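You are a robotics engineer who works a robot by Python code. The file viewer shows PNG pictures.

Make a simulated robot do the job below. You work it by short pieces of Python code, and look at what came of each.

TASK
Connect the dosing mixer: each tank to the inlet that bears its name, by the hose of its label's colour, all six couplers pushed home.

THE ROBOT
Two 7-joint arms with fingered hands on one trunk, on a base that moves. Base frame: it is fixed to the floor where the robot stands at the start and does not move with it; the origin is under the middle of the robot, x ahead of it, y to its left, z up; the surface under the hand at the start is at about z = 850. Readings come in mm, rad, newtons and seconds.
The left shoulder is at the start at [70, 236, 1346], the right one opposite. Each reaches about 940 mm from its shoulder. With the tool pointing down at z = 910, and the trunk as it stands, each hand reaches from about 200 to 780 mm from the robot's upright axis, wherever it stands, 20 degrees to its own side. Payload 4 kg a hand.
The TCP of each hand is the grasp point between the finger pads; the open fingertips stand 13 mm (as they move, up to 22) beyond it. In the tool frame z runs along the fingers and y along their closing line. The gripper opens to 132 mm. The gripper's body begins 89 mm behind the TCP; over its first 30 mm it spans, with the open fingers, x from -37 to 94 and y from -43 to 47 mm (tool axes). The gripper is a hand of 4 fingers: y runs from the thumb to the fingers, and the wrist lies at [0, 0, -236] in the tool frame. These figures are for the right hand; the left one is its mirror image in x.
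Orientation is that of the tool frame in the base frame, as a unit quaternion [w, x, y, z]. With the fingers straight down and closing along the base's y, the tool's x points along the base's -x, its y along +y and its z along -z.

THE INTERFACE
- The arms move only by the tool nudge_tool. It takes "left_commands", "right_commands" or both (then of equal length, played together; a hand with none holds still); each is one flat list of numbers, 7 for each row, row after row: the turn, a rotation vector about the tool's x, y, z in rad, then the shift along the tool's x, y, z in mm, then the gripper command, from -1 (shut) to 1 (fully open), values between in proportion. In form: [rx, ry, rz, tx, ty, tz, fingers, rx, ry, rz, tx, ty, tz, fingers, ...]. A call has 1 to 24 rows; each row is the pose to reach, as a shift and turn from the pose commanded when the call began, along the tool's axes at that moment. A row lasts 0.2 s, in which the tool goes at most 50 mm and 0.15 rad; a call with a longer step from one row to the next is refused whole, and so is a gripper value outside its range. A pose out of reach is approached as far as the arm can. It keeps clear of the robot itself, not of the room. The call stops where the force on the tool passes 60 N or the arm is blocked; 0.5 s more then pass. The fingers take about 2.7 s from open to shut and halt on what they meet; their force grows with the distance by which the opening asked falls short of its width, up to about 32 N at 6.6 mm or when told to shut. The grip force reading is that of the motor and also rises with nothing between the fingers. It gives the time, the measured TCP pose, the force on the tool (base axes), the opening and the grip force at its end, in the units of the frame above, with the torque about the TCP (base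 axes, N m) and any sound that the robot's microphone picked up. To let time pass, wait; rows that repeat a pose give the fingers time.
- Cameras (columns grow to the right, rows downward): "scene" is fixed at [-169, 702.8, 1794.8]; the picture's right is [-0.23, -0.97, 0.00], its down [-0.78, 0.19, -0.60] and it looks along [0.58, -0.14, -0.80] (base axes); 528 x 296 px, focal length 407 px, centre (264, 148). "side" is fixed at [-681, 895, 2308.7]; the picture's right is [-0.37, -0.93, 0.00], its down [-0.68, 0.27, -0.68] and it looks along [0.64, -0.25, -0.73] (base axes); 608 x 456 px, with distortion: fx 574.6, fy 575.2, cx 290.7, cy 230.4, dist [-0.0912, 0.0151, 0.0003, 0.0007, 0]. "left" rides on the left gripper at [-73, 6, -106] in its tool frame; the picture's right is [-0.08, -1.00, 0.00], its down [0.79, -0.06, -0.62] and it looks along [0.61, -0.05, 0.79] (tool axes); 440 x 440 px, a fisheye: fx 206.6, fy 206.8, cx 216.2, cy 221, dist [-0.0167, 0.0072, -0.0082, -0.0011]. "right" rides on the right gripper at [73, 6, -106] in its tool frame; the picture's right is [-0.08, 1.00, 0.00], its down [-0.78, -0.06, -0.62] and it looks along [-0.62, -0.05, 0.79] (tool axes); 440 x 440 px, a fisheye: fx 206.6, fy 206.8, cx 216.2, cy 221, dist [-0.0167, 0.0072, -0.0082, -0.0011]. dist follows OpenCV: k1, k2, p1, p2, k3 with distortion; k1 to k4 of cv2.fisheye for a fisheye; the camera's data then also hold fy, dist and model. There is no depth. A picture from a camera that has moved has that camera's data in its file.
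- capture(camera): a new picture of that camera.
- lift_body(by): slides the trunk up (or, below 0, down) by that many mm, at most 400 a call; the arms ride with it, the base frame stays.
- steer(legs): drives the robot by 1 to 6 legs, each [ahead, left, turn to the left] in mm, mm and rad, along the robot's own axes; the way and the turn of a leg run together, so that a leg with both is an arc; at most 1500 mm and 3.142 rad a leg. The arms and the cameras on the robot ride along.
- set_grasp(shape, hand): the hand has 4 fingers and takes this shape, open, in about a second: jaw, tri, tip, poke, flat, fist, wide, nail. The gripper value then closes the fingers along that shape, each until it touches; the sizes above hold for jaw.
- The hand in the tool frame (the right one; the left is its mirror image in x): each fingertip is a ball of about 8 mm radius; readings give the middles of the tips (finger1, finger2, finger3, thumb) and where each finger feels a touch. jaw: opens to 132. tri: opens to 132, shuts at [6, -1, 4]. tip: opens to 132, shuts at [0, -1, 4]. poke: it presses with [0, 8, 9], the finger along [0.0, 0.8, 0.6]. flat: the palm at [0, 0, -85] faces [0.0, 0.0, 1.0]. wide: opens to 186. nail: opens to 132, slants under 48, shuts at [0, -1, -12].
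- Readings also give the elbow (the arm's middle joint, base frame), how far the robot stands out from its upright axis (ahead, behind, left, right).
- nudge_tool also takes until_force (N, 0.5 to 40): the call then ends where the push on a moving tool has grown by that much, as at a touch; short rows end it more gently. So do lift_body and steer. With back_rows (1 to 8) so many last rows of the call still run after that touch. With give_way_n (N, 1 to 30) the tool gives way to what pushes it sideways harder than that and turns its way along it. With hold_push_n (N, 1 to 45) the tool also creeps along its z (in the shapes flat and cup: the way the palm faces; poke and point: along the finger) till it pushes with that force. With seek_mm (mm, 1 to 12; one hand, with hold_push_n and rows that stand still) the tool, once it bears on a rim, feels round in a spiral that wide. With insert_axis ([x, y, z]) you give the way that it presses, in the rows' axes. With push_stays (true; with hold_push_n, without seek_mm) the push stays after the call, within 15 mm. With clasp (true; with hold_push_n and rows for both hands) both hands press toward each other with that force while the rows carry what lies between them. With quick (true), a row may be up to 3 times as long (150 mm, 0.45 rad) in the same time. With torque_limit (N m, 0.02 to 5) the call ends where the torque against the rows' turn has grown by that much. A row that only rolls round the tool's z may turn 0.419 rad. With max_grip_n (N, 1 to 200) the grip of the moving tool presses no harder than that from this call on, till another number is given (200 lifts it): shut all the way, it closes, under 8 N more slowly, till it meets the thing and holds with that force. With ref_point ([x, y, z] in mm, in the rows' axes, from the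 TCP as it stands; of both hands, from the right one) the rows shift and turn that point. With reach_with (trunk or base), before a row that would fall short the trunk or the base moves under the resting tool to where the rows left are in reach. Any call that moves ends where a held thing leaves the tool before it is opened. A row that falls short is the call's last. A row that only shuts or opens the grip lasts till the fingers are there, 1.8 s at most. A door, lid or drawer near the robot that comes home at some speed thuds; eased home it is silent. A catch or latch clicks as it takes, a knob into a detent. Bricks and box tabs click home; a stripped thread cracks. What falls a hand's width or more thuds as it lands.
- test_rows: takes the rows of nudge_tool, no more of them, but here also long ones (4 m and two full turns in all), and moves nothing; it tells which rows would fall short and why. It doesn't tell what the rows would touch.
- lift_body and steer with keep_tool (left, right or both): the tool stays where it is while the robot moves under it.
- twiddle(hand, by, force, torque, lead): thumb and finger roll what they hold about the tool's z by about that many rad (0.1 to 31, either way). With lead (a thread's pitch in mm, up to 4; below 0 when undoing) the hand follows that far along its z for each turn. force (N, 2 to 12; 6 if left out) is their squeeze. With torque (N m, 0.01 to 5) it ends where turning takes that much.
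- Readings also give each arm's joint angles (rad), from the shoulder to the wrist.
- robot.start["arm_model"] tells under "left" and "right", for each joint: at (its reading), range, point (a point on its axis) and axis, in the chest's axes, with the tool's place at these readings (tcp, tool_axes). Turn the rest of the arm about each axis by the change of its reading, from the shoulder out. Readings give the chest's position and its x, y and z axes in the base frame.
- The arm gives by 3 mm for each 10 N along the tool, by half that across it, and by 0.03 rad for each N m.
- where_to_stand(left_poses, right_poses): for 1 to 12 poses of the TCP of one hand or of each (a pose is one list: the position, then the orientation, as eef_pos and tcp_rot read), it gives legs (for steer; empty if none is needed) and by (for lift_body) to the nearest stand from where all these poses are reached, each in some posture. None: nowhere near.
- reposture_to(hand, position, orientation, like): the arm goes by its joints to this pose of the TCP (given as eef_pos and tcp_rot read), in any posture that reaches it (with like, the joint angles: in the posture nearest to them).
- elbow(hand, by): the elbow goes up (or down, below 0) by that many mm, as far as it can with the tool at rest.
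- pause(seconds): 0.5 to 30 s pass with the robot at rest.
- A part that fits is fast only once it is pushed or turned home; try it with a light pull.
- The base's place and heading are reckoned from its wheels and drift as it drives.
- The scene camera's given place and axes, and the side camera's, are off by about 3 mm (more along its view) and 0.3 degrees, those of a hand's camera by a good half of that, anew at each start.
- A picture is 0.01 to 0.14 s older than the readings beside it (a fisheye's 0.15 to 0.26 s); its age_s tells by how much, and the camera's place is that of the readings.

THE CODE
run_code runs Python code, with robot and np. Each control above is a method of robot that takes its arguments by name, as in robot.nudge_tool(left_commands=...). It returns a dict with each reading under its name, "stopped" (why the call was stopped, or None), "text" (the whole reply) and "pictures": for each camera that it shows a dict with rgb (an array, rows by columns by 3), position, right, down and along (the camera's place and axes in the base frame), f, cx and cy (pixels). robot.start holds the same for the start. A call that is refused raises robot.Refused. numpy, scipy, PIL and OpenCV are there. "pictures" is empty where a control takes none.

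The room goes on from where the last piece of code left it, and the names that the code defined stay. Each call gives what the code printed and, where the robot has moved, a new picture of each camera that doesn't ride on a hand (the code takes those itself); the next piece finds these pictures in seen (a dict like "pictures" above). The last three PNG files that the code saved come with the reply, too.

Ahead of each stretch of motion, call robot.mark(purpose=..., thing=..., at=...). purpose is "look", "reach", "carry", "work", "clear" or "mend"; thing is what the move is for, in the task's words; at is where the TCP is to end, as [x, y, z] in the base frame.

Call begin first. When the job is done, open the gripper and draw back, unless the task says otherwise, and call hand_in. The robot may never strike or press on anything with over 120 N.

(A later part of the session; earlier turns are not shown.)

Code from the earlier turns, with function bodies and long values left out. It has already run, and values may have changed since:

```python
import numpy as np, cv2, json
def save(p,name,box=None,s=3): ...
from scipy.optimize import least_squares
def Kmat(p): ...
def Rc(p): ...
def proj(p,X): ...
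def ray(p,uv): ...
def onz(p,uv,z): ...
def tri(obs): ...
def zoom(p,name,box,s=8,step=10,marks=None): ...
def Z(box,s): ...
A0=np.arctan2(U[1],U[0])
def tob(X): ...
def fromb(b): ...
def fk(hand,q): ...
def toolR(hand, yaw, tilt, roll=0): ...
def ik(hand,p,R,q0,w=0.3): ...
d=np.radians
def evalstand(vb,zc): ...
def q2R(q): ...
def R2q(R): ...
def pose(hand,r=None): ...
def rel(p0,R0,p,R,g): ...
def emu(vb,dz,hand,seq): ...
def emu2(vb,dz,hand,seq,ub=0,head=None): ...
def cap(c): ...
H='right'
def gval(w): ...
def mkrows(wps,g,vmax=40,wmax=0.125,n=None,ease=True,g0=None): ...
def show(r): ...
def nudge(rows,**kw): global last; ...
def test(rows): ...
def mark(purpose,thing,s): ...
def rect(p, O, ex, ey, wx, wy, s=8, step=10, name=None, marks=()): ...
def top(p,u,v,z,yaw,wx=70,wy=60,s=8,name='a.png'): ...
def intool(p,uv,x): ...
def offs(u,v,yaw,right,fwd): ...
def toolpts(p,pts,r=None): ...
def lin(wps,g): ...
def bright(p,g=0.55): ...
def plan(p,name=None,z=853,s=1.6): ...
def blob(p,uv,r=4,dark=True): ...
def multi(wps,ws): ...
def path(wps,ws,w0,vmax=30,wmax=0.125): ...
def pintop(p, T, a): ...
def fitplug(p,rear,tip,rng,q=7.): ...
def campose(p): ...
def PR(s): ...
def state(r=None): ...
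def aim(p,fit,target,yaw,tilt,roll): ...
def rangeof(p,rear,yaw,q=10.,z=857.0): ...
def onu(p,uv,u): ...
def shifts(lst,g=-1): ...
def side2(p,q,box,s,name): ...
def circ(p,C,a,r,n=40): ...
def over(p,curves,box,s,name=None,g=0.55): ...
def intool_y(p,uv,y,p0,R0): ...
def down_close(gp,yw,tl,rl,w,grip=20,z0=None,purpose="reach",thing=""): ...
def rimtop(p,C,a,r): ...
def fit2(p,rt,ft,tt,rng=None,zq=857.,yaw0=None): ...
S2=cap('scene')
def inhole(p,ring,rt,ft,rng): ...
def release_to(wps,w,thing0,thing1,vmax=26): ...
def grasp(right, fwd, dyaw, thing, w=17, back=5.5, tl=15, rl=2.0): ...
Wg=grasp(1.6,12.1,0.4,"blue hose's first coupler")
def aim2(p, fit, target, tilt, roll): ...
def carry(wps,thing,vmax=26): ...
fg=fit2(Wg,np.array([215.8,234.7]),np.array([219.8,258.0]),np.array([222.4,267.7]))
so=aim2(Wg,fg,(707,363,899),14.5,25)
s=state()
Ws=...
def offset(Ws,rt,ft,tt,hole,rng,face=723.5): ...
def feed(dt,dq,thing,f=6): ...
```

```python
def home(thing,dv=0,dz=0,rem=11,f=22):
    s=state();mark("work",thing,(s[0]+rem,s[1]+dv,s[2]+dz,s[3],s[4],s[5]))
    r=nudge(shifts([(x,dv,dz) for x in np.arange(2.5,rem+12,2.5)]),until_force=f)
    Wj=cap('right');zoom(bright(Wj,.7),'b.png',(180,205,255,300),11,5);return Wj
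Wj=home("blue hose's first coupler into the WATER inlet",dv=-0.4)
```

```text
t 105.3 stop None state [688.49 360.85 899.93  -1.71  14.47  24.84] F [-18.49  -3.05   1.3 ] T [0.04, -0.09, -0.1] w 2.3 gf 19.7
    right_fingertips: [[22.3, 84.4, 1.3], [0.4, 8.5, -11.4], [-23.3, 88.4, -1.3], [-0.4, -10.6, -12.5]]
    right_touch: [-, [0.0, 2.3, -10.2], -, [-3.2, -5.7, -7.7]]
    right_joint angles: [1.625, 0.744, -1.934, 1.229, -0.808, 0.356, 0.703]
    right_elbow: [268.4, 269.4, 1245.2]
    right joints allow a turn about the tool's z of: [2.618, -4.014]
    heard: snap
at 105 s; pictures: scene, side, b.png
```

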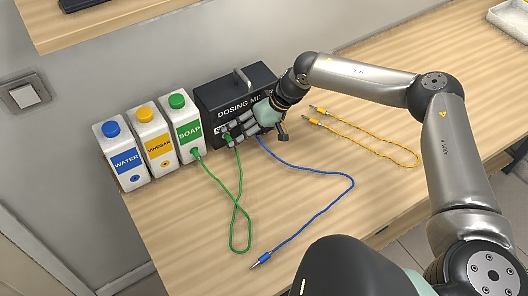

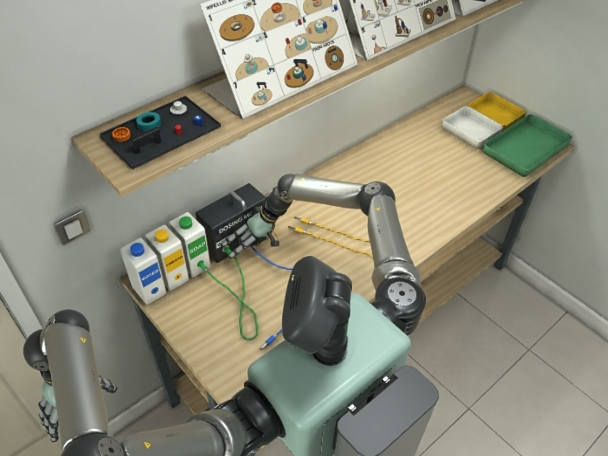

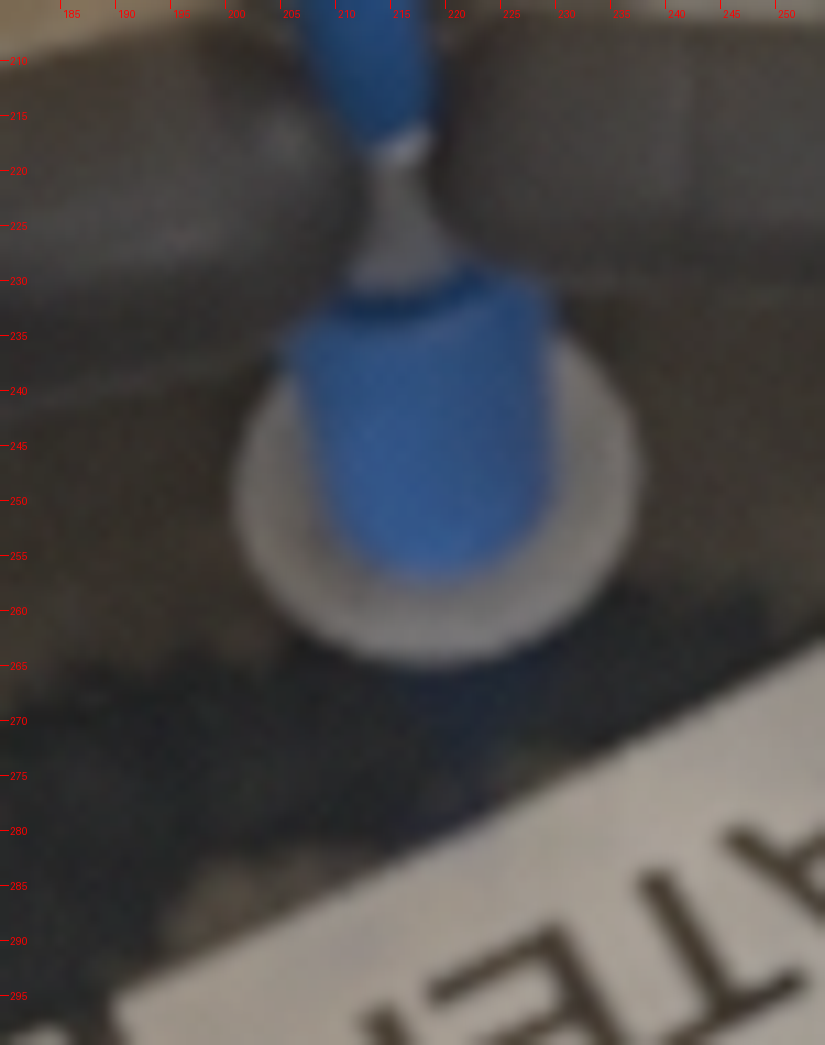

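```python
def pull(thing,back):
    s=state();mark("work",thing+", light pull",(s[0]-2,s[1],s[2],s[3],s[4],s[5]))
    xs=[-back*.4,-back*.8,-back,-back,-back] if back>5 else [-back]*3
    r=nudge(shifts([(x,0,0) for x in xs]));Wk=cap('right');side2(bright(Wj,.7),bright(Wk,.7),(185,205,250,280),8,'b.png');plan(cap('scene'),'a.png');return Wk
Wk=pull("blue hose's first coupler",15.3)
```

```text
t 106.4 stop None state [685.83 362.75 901.69  -1.52  15.24  24.86] F [10.35 -2.16 -0.9 ] T [0.01, 0.09, 0.07] w 0.9 gf 20.0
    right_mean force: [9.12, 0.41, -1.09]
    right_fingertips: [[22.3, 84.4, 1.3], [-0.1, 6.2, -11.2], [-23.3, 88.4, -1.3], [-0.7, -11.3, -12.9]]
    right_touch: [-, [-1.3, 2.1, -9.7], -, [0.5, -5.2, -11.1]]
    right_joint angles: [1.63, 0.78, -1.922, 1.286, -0.803, 0.323, 0.712]
    right_elbow: [259.9, 259.0, 1247.7]
    right joints allow a turn about the tool's z of: [2.618, -4.014]
at 106 s; pictures: scene, side, b.png, a.png
```

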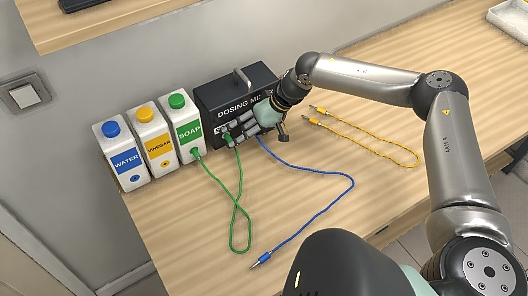

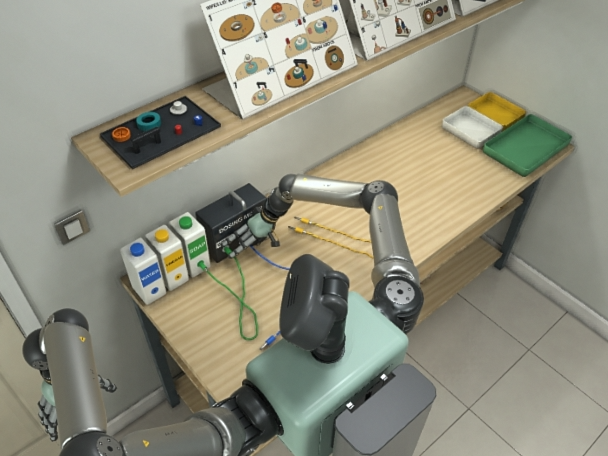

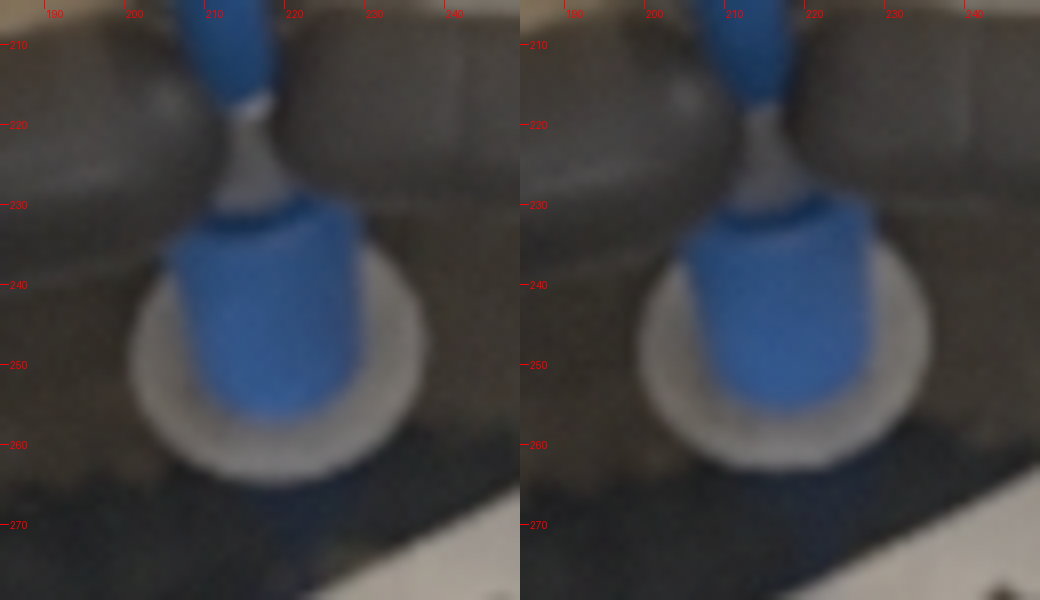

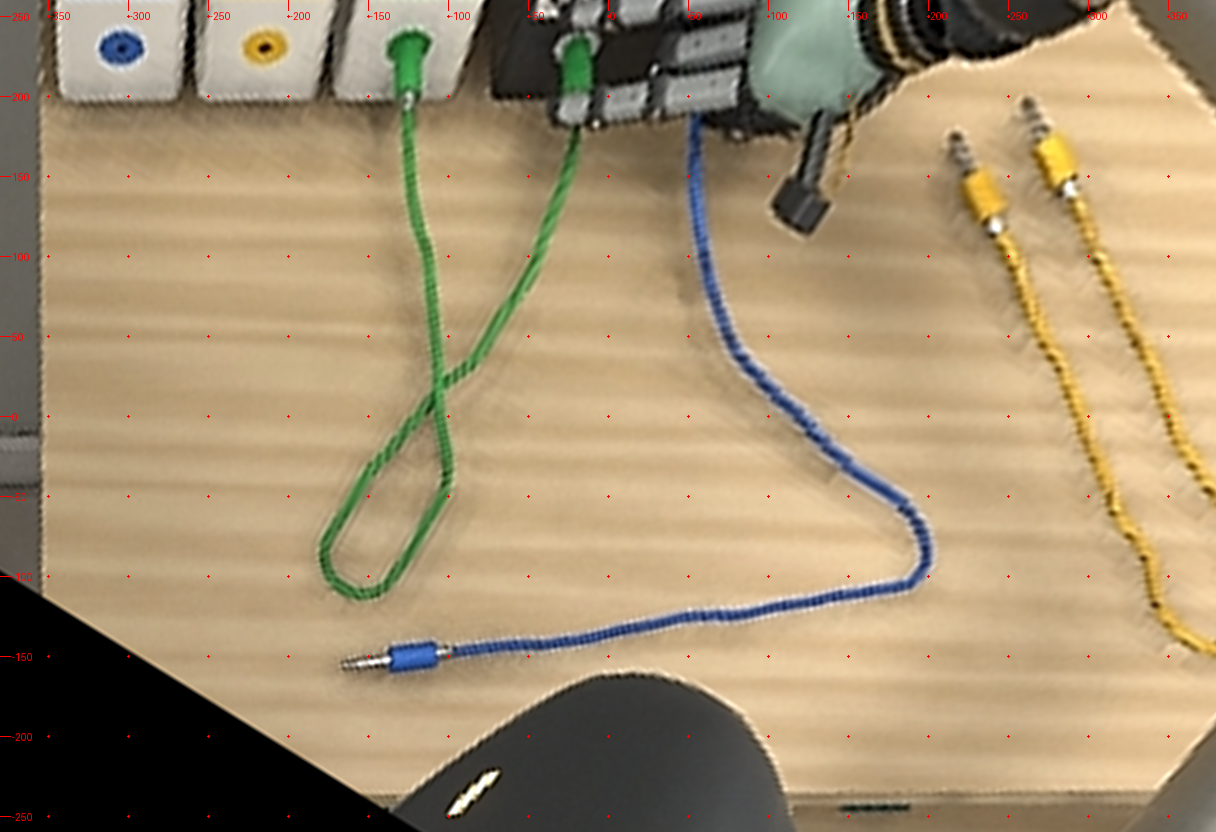

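```python
hov=(376,500,884,95,15,1.7)
Wh=release_to([(676,354,924,0,15,21),(540,420,945,45,15,8),(395,492,915,88,15,2),hov],22,"blue hose's first coupler","blue hose's second coupler")
```

```text
t 109.1 stop None state [685.87 362.85 903.89  -1.52  15.24  24.86] F [-0.82 -0.57  0.5 ] T [0.01, 0.04, -0.02] w 23.2 gf 0.1
    right_mean force: [1.3, 0.15, -0.2]
    right_fingertips: [[23.4, 101.5, -11.1], [-0.2, 19.2, -11.5], [-22.8, 102.2, -11.6], [0.0, -21.1, -12.7]]
    right_joint angles: [1.63, 0.775, -1.92, 1.281, -0.808, 0.326, 0.712]
    right_elbow: [258.5, 264.5, 1247.1]
    right joints allow a turn about the tool's z of: [2.618, -4.014]
19
every row is in reach
right fingertips at the last pose, as now bent (base frame): [[110.0, 529.0, 879.0], [177.0, 583.0, 883.0], [92.0, 570.0, 892.0], [214.0, 598.0, 883.0]]
t 113.2 stop None state [371.46 501.13 882.05  95.01  15.02   2.06] F [ 0.35 -0.22 -0.7 ] T [0.02, 0.0, -0.01] w 23.2 gf 0.1
    right_fingertips: [[23.4, 101.5, -11.1], [-0.2, 19.2, -11.5], [-22.8, 102.2, -11.6], [0.0, -21.1, -12.7]]
    right_joint angles: [1.798, 0.764, -2.098, 2.258, -0.934, -0.007, -0.239]
    right_elbow: [259.8, 263.5, 1285.9]
    right joints allow a turn about the tool's z of: [3.316, -2.793]
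camera-based G: right 0.3 fwd -0.5 dz -1.2
at 113 s; pictures: scene, side, a.png, b.png
```

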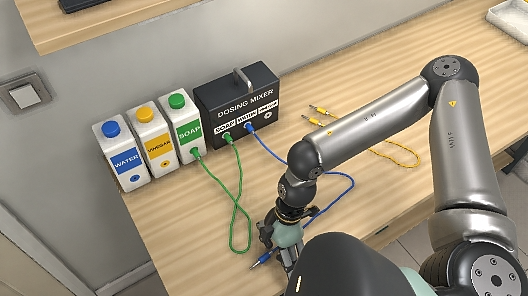

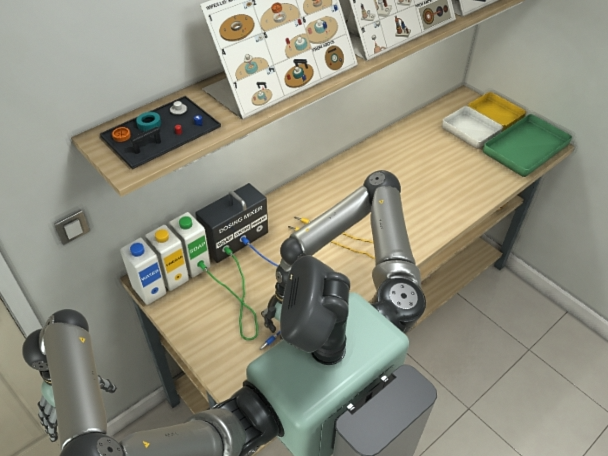

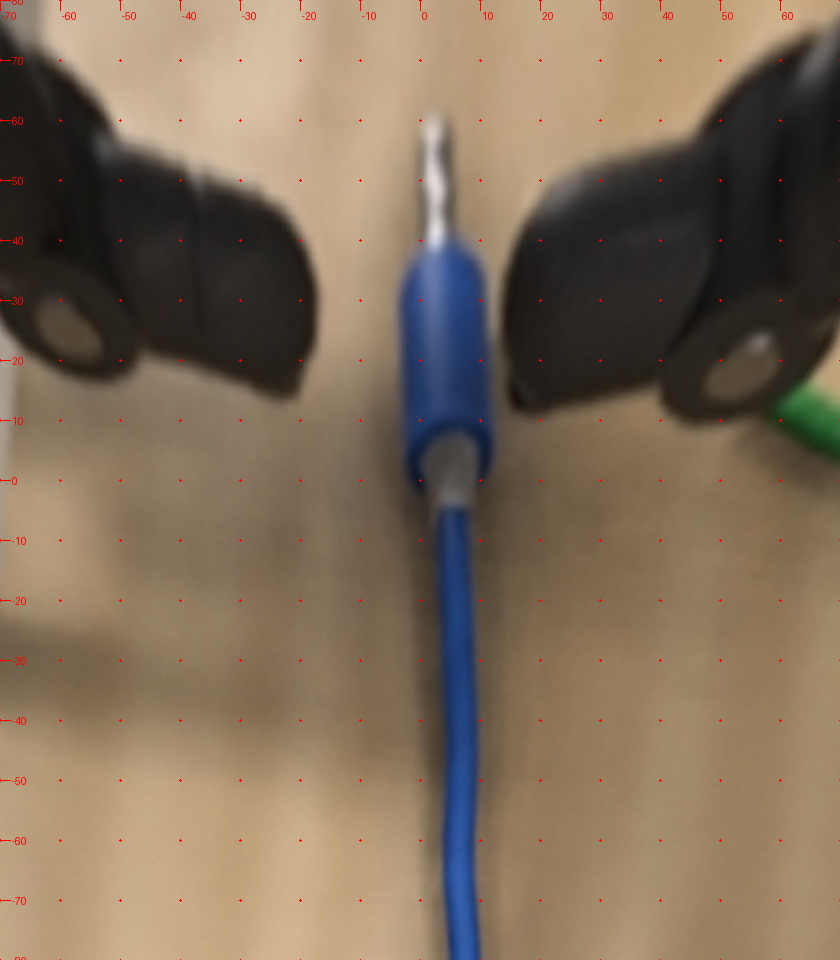

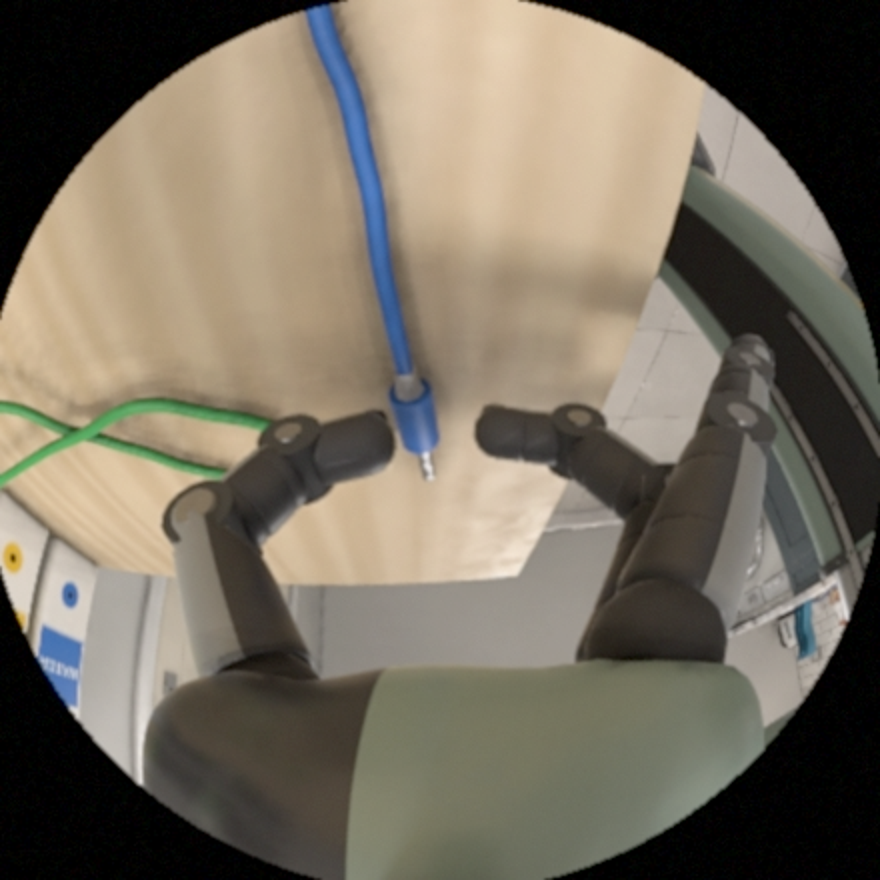

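```python
def grasp2(right,fwd,dyaw,thing,w=22,tl=15,rl=1.7,behind=5.0):
    s=state();yw=s[3]+dyaw;rf=offs(s[0],s[1],s[3],right,fwd);g1=offs(rf[0],rf[1],yw,0,-behind)
    mark("reach",thing,(g1[0],g1[1],858,yw,tl,rl))
    zs=[z for z in (884,878,873,868,864,861,859,857,855,853) if z<s[2]-2]
    nudge(lin([(g1[0],g1[1],z,yw,tl,rl) for z in zs],gval(w)),until_force=4.5)
    if state()[2]>863: print('stopped high');return None
    nudge(shifts([(0,0,-1)]*4,-1),max_grip_n=20,hold_push_n=4.5)
    Wg=cap('right');s=state();top(Wg,s[0],s[1],856.8,s[3],70,80,6,name='a.png');zoom(bright(Wg),'b.png',(175,195,260,280),11,5);return Wg
Wg=grasp2(4.6,3.7,3.0,"blue hose's second coupler",rl=1.3)
```

```text
t 115.7 stop stopped in row 9 (right hand): the force on the tool changed by as much as was asked; the commanded pose now lies on the row's line, as far along as the tool got state [377.17 498.73 858.9   97.78  14.82   0.99] F [ 0.44 -0.25  2.4 ] T [0.04, 0.01, 0.01] w 22.4 gf 0.1
    right_fingertips: [[23.4, 101.5, -11.1], [-0.2, 19.2, -11.5], [-22.8, 102.2, -11.6], [0.0, -21.1, -12.7]]
    right_touch: [-, -, -, [5.5, -13.5, -3.1]]
    right_joint angles: [1.763, 0.742, -2.135, 2.213, -0.895, -0.04, -0.326]
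    right_elbow: [263.5, 269.9, 1273.7]
    right joints allow a turn about the tool's z of: [3.316, -2.618]
    stopped in row 9 (right hand): the force on the tool changed by as much as was asked; the commanded pose now lies on the row's line, as far along as the tool got
t 117.0 stop None state [377.23 499.23 858.4   97.78  14.82   0.99] F [ 0.89 -0.82  4.9 ] T [-0.01, -0.03, 0.0] w 4.2 gf 20.3
    right_mean force: [0.75, 0.06, 4.88]
    right_fingertips: [[22.8, 99.7, -9.7], [-0.9, 7.9, -11.3], [-22.8, 102.2, -11.6], [0.1, -13.8, -12.7]]
    right_touch: [-, [0.6, 2.1, -8.8], -, [1.7, -7.2, -8.1]]
    right_joint angles: [1.761, 0.74, -2.135, 2.211, -0.894, -0.04, -0.328]
    right_elbow: [260.9, 272.8, 1272.9]
    right joints allow a turn about the tool's z of: [3.316, -2.618]
at 117 s; pictures: scene, side, a.png, b.png
```

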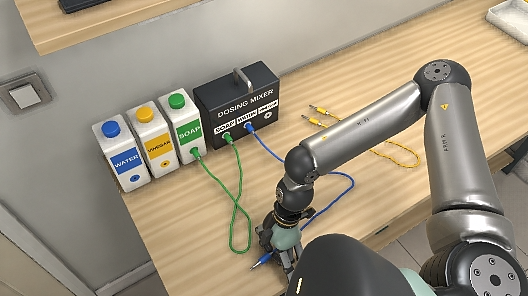

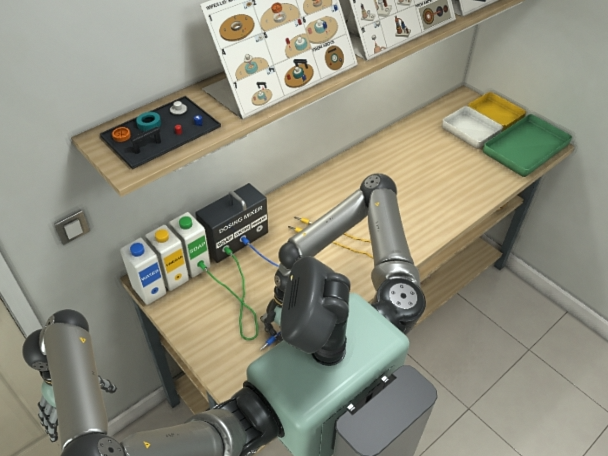

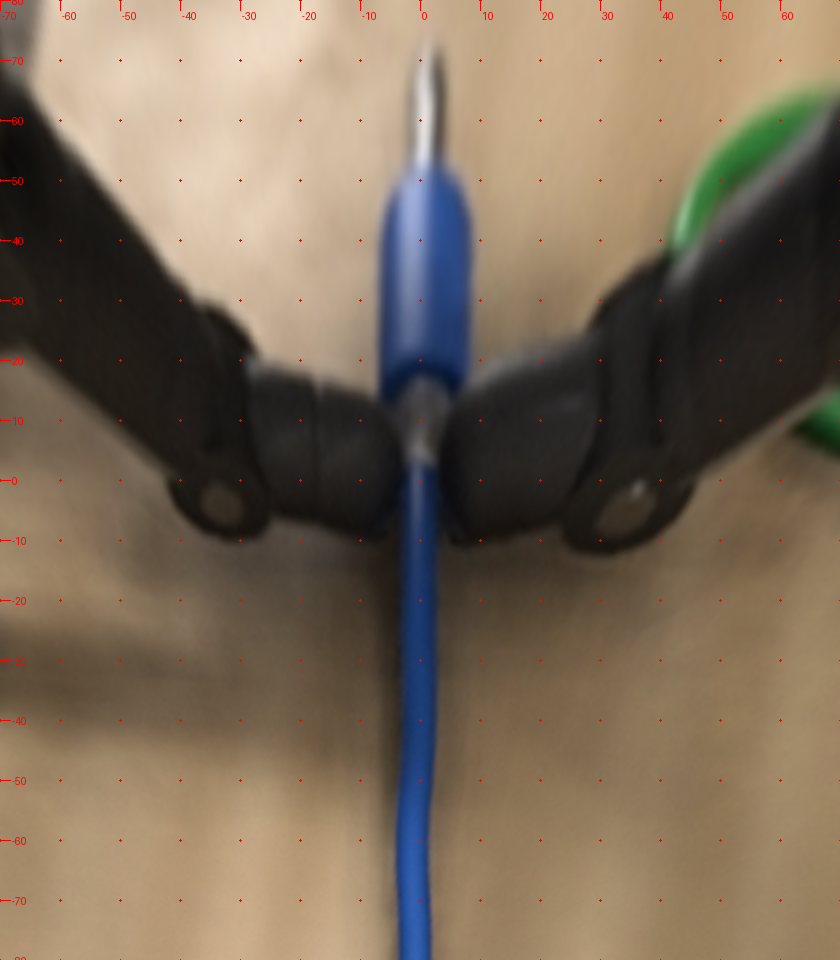

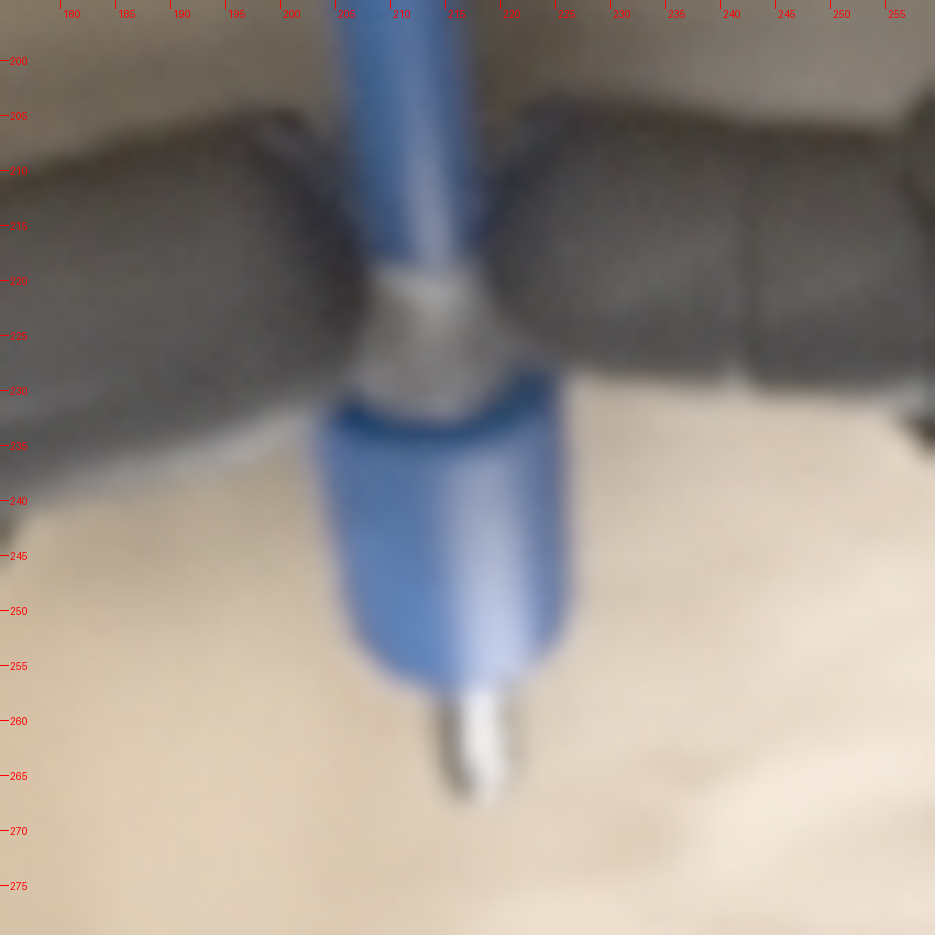

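```python
fg=fit2(Wg,np.array([214.2,235.0]),np.array([216.6,257.7]),np.array([218.2,267.8]));print(fg)
so=aim2(Wg,fg,(707,703,898.5),14.5,1.5);print(so);s=state()
Ws=carry([(s[0],s[1],880,s[3],15,1.5),(420,575,940,76,15,1.5),(535,675,945,32,15,1.5),(622,702,908,4,14.5,1.5),so],"blue hose's second coupler to the WATER tank",vmax=30)
```

```text
{'Q': array([377.55, 501.79, 856.9 ]), 'tip': array([370.04, 564.85, 857.19]), 'yaw': 96.79, 'pitch': 0.26, 'rng': 121.51280671513351, 'res': array([-0.1, -0. ,  0.2,  0. , -0.2, -0. , -0. ]), 'px': array([212.24, 218.93])}
coupler pitch there -0.0
(642.5878974544902, 703.0734831656617, 899.7160792838291, 1.0647838135777992, 14.5, 1.5)
18
every row is in reach
right fingertips at the last pose, as now bent (base frame): [[331.0, 959.0, 893.0], [383.0, 880.0, 897.0], [372.0, 975.0, 907.0], [390.0, 859.0, 899.0]]
t 121.7 stop None state [641.32 705.18 896.58   1.76  14.75   1.6 ] F [ 0.79  0.48 -1.  ] T [0.02, 0.01, 0.02] w 0.9 gf 8.8
    right_fingertips: [[22.5, 89.7, -0.7], [0.2, 7.3, -10.0], [-23.1, 77.5, 3.9], [-0.2, -12.1, -13.8]]
    right_touch: [-, [-0.5, 1.3, -10.4], -, [-0.4, -5.6, -10.9]]
    right_joint angles: [1.66, -0.154, -1.946, 0.977, -1.154, 0.065, 1.155]
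    right_elbow: [230.2, 572.7, 1258.7]
    right joints allow a turn about the tool's z of: [2.094, -4.538]
at 122 s; pictures: scene, side, b.png, a.png
```

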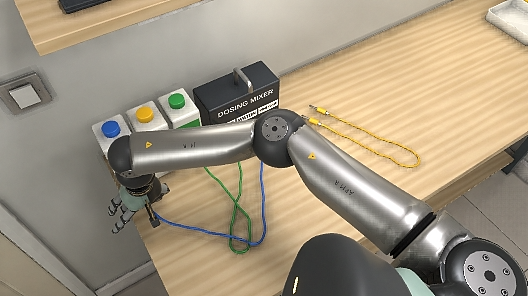

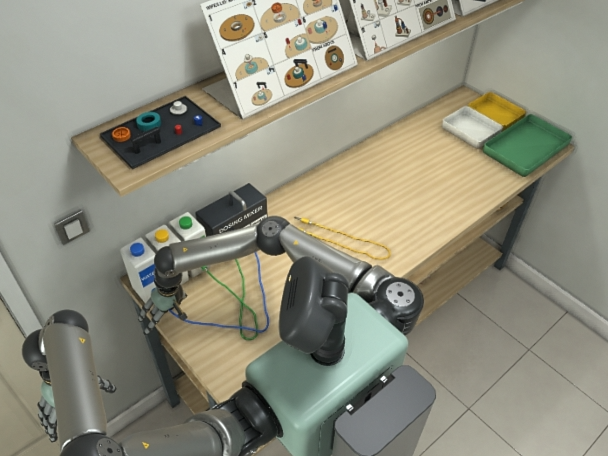

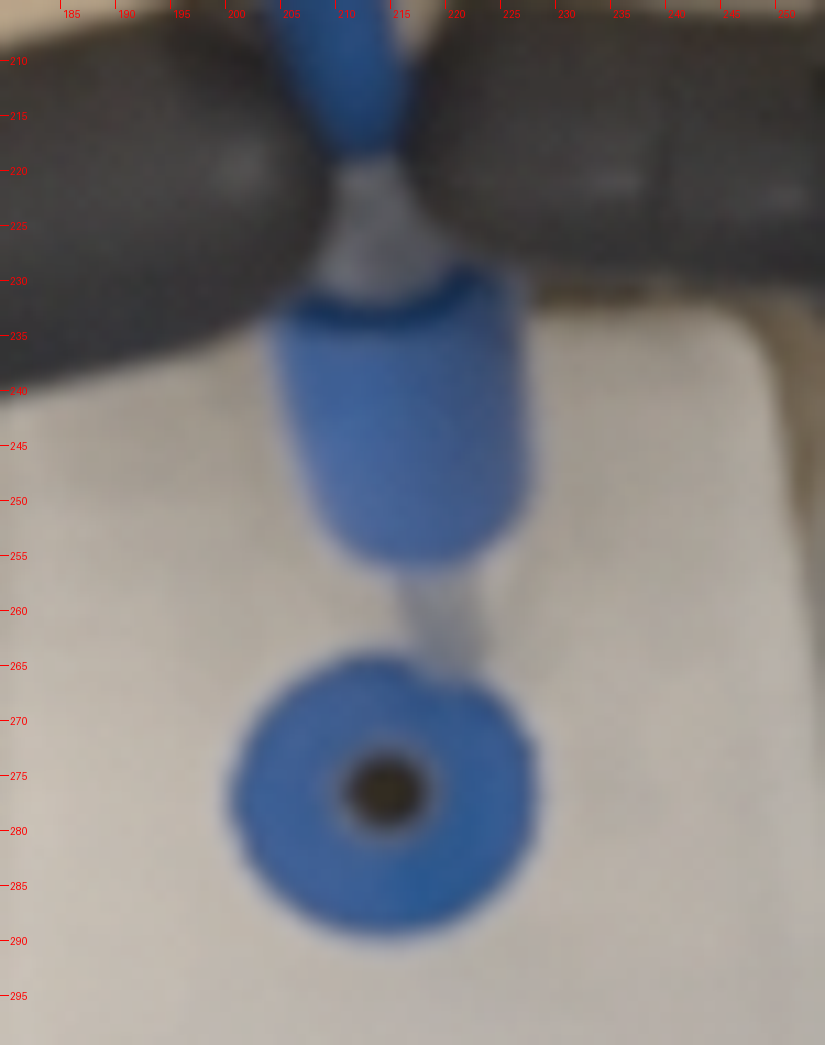

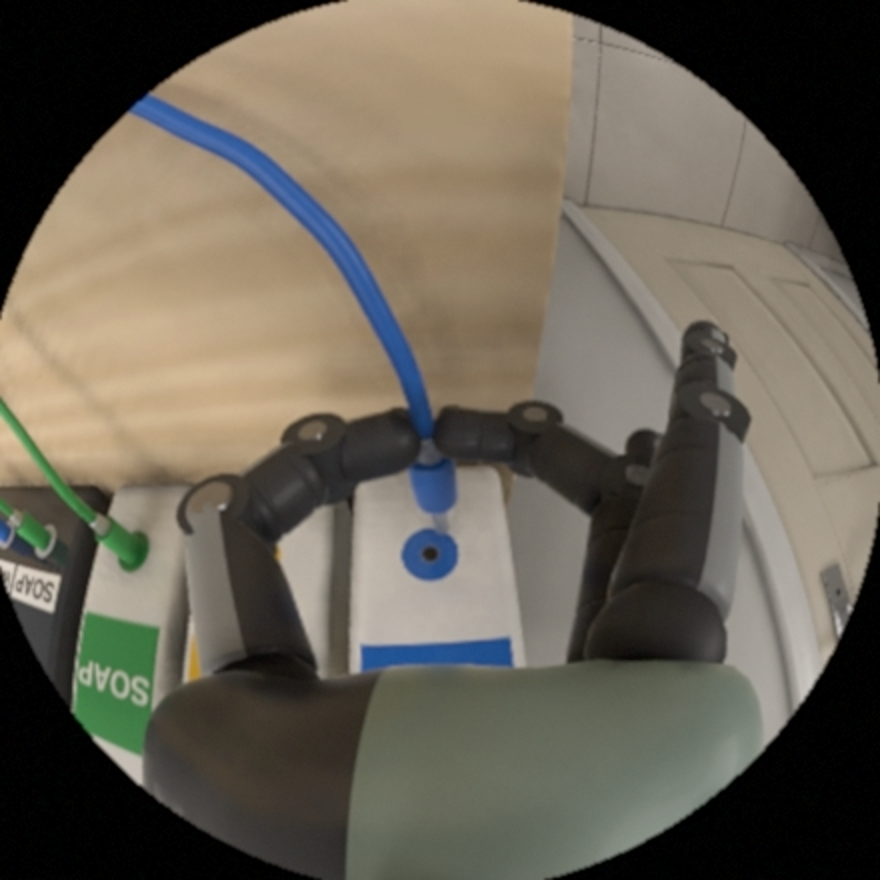

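```python
dt,dq=offset(Ws,(214,235),(217.8,256.7),(220.3,267),(214.8,276.5),120.3)
```

```text
{'Q': array([639.74, 705.53, 895.09]), 'tip': array([703.16, 708.56, 894.25]), 'yaw': 2.74, 'pitch': -0.76, 'rng': 120.3, 'res': array([-0.1, -0.2,  0.4,  0.4, -0.3, -0.2]), 'px': array([210.82, 218.82])}
port [723.5  703.37 897.08] port-tip [20.34 -5.19  2.82] port-Q [83.76 -2.15  1.99]
at 122 s; pictures: a.png
```

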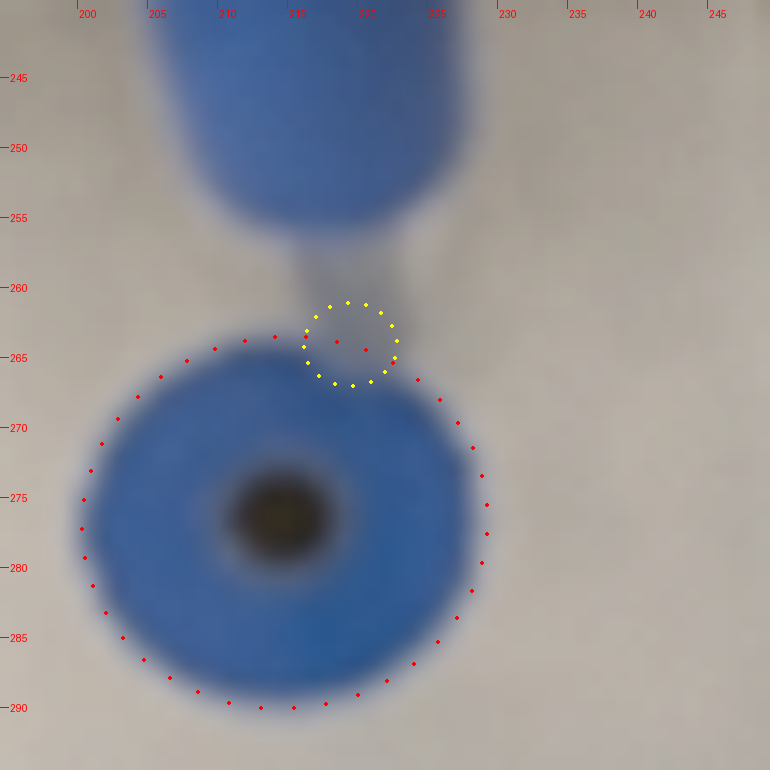

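```python
def feed2(x0,dtip,dq,dyaw,thing,f=6,dtilt=0):
    s=state();mark("work",thing,(s[0]+x0+27.5,s[1]+dq[0],s[2]+dq[1],s[3]+dyaw,s[4],s[5]))
    xs=[x0*.3,x0*.6,x0*.6+(x0*.4-1.5)/2,x0-1.5,x0+1,x0+3.5,x0+6,x0+9,x0+12,x0+16,x0+20,x0+24];L_=[]
    for x in xs:
        k=np.clip((x-x0-2)/8,0,1);o=np.array(dtip)*(1-k)+np.array(dq)*k;L_.append((s[0]+x,s[1]+o[0],s[2]+o[1],s[3]+dyaw,s[4]+dtilt,s[5]))
    r=nudge(lin(L_,-1),until_force=f);print('advanced %.1f, inserted about %.1f'%(state()[0]-s[0],state()[0]-s[0]-x0))
    Wi=cap('right');zoom(bright(Wi,.7),'b.png',(180,205,255,300),11,5);return Wi
Wi=feed2(20.3,(-2.2,3.5),(-2.1,2.8),-2.7,"blue hose's second coupler into the WATER tank")
```

```text
t 124.3 stop stopped in row 10 (right hand): the force on the tool changed by as much as was asked; the commanded pose now lies on the row's line, as far along as the tool got state [668.09 703.11 900.    -1.3   14.51   1.44] F [-1.93 -0.1   0.5 ] T [0.01, -0.04, 0.02] w 0.6 gf 16.1
    right_fingertips: [[22.5, 89.7, -0.7], [0.3, 6.6, -10.7], [-23.1, 77.5, 3.9], [-0.2, -12.1, -13.8]]
    right_touch: [-, [-1.0, 0.5, -8.8], -, [-0.4, -5.9, -11.7]]
    right_joint angles: [1.637, -0.241, -1.986, 0.75, -1.162, 0.147, 1.087]
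    right_elbow: [214.4, 598.6, 1249.4]
    right joints allow a turn about the tool's z of: [3.316, -4.538]
    stopped in row 10 (right hand): the force on the tool changed by as much as was asked; the commanded pose now lies on the row's line, as far along as the tool got
advanced 26.8, inserted about 6.5
at 124 s; pictures: scene, side, b.png
```

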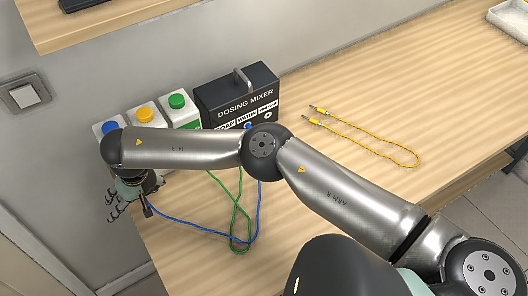

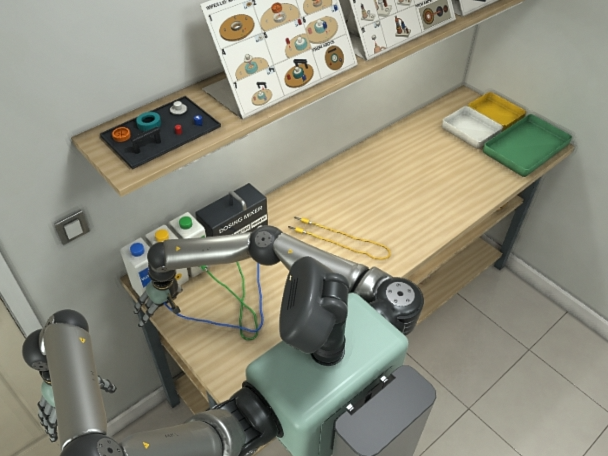

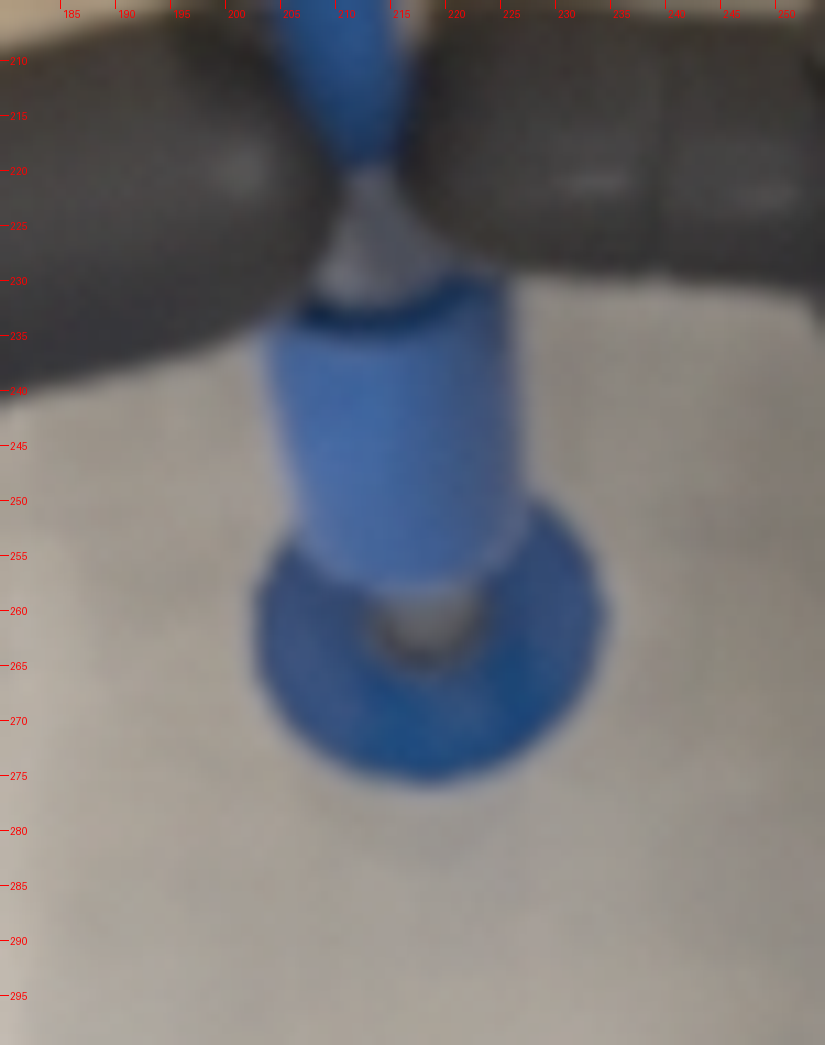

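```python
inhole(Wi,(218.7,261.0),np.array([213.3,235.6]),np.array([216.7,258.7]),120.3)
test(shifts([(x,0,1) for x in (10,20,30)]))
```

```text
face 721 port [721.   702.18 899.23] port-Q [53.64  0.63  0.43] gap 17.6 res [-0.2 -0.1  1.5 -0.1]
face 723.5 port [723.5  702.03 897.99] port-Q [56.    0.49 -1.  ] gap 20.0 res [-0.1  0.3  1.3 -0.8]
every row is in reach
right fingertips at the last pose, as now bent (base frame): [[397.0, 968.0, 888.0], [440.0, 895.0, 901.0], [444.0, 971.0, 894.0], [445.0, 876.0, 902.0]]
at 124 s; pictures: scene, side
```

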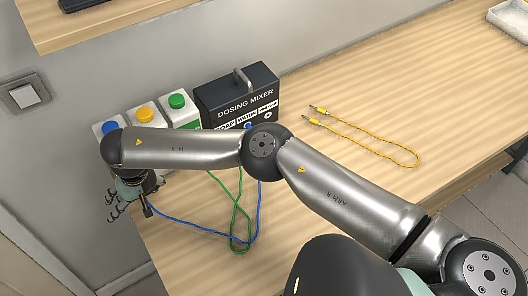

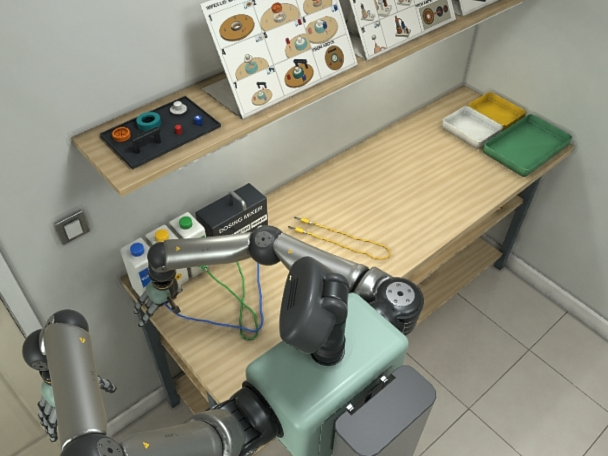

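```python
def home(thing,dv=0,dz=0,rem=11,f=18):
    s=state();mark("work",thing,(s[0]+rem,s[1]+dv,s[2]+dz,s[3],s[4],s[5]))
    r=nudge(shifts([(x,dv,dz) for x in np.arange(3,rem+13,2.5)]),until_force=f)
    Wj=cap('right');zoom(bright(Wj,.7),'b.png',(180,205,255,300),11,5);return Wj
Wj=home("blue hose's second coupler into the WATER tank",dv=0.4,dz=0.2,rem=20)
```

```text
t 126.3 stop stopped in row 8 (right hand): the force on the tool changed by as much as was asked; the commanded pose now lies on the row's line, as far along as the tool got state [679.07 703.27 901.09  -1.41  14.62   1.44] F [-3.29 -1.34  1.1 ] T [0.02, -0.05, 0.02] w 0.6 gf 19.8
    right_fingertips: [[22.5, 89.7, -0.7], [0.3, 5.9, -11.0], [-23.1, 77.5, 3.9], [-0.2, -12.1, -13.8]]
    right_touch: [-, [-1.0, 0.1, -10.3], -, [-0.2, -6.9, -10.6]]
    right_joint angles: [1.623, -0.283, -2.007, 0.644, -1.164, 0.183, 1.037]
    right_elbow: [207.0, 612.3, 1243.5]
    right joints allow a turn about the tool's z of: [2.443, -4.538]
    stopped in row 8 (right hand): the force on the tool changed by as much as was asked; the commanded pose now lies on the row's line, as far along as the tool got
at 126 s; pictures: scene, side, b.png
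```

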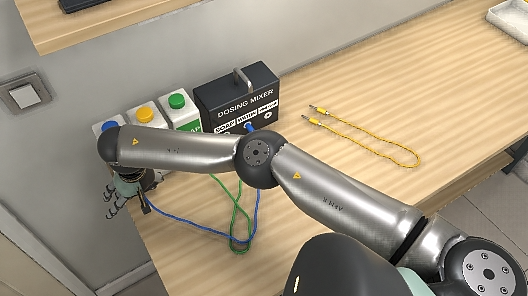

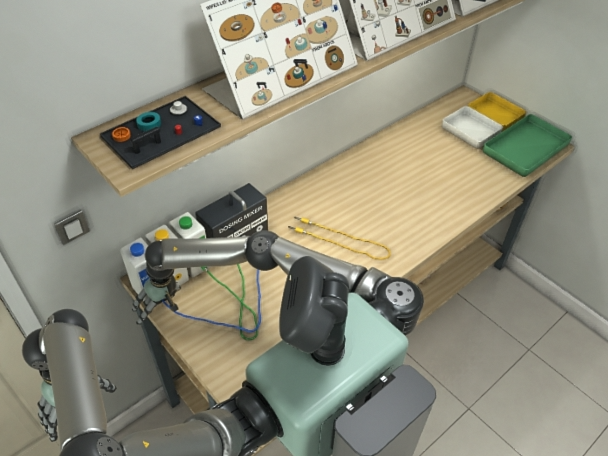

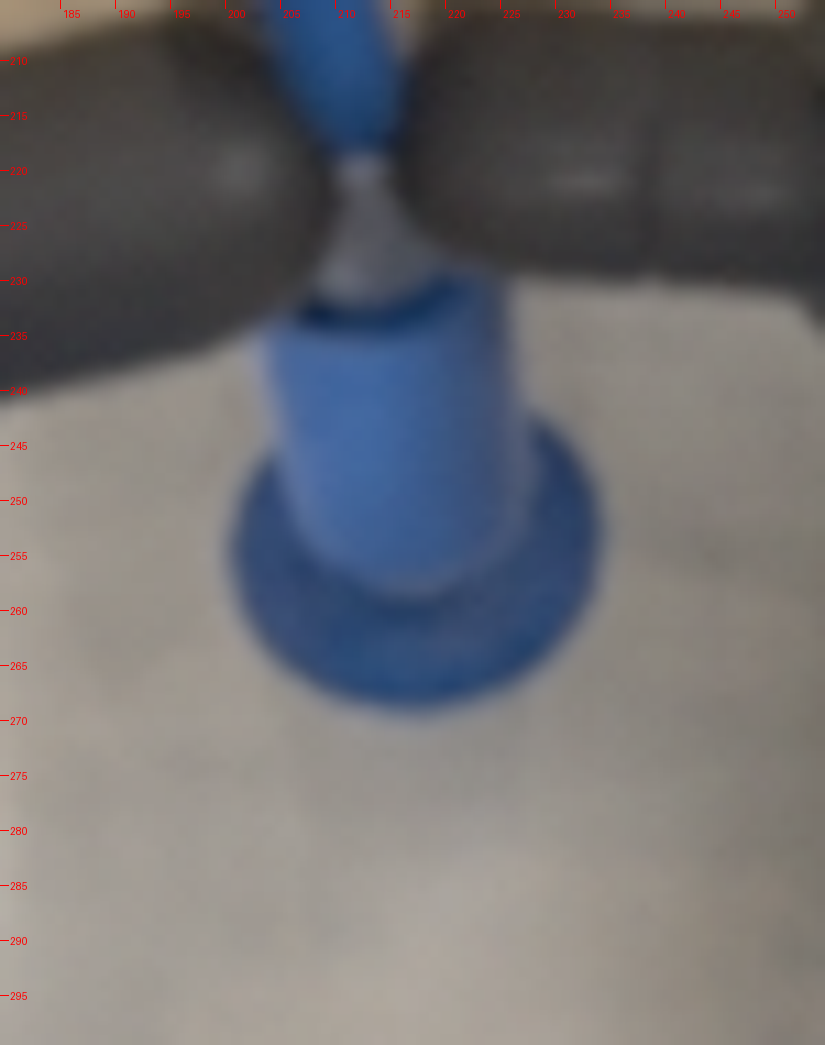

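```python
Wj=home("blue hose's second coupler into the WATER tank",dv=-0.3,dz=0,rem=8.5,f=26)
side2(S2,cap('scene'),(80,65,210,195),5.5,'c.png')
```

```text
t 128.6 stop stopped in row 8 (right hand): the force on the tool changed by as much as was asked; the commanded pose now lies on the row's line, as far along as the tool got state [686.28 705.26 898.83  -1.46  13.9    1.32] F [-13.75  -4.62   2.  ] T [0.08, -0.15, -0.01] w 1.9 gf 19.9
    right_fingertips: [[22.5, 89.7, -0.7], [-0.3, 5.5, -11.4], [-23.1, 77.5, 3.9], [-0.2, -12.1, -13.8]]
    right_touch: [-, [-1.2, 1.2, -10.1], -, [0.6, -6.6, -11.6]]
    right_joint angles: [1.616, -0.37, -2.154, 0.49, -1.129, 0.356, 1.026]
    right_elbow: [189.8, 631.3, 1231.3]
    right joints allow a turn about the tool's z of: [2.269, -4.363]
    heard: snap
    stopped in row 8 (right hand): the force on the tool changed by as much as was asked; the commanded pose now lies on the row's line, as far along as the tool got
at 129 s; pictures: scene, side, b.png, c.png
```

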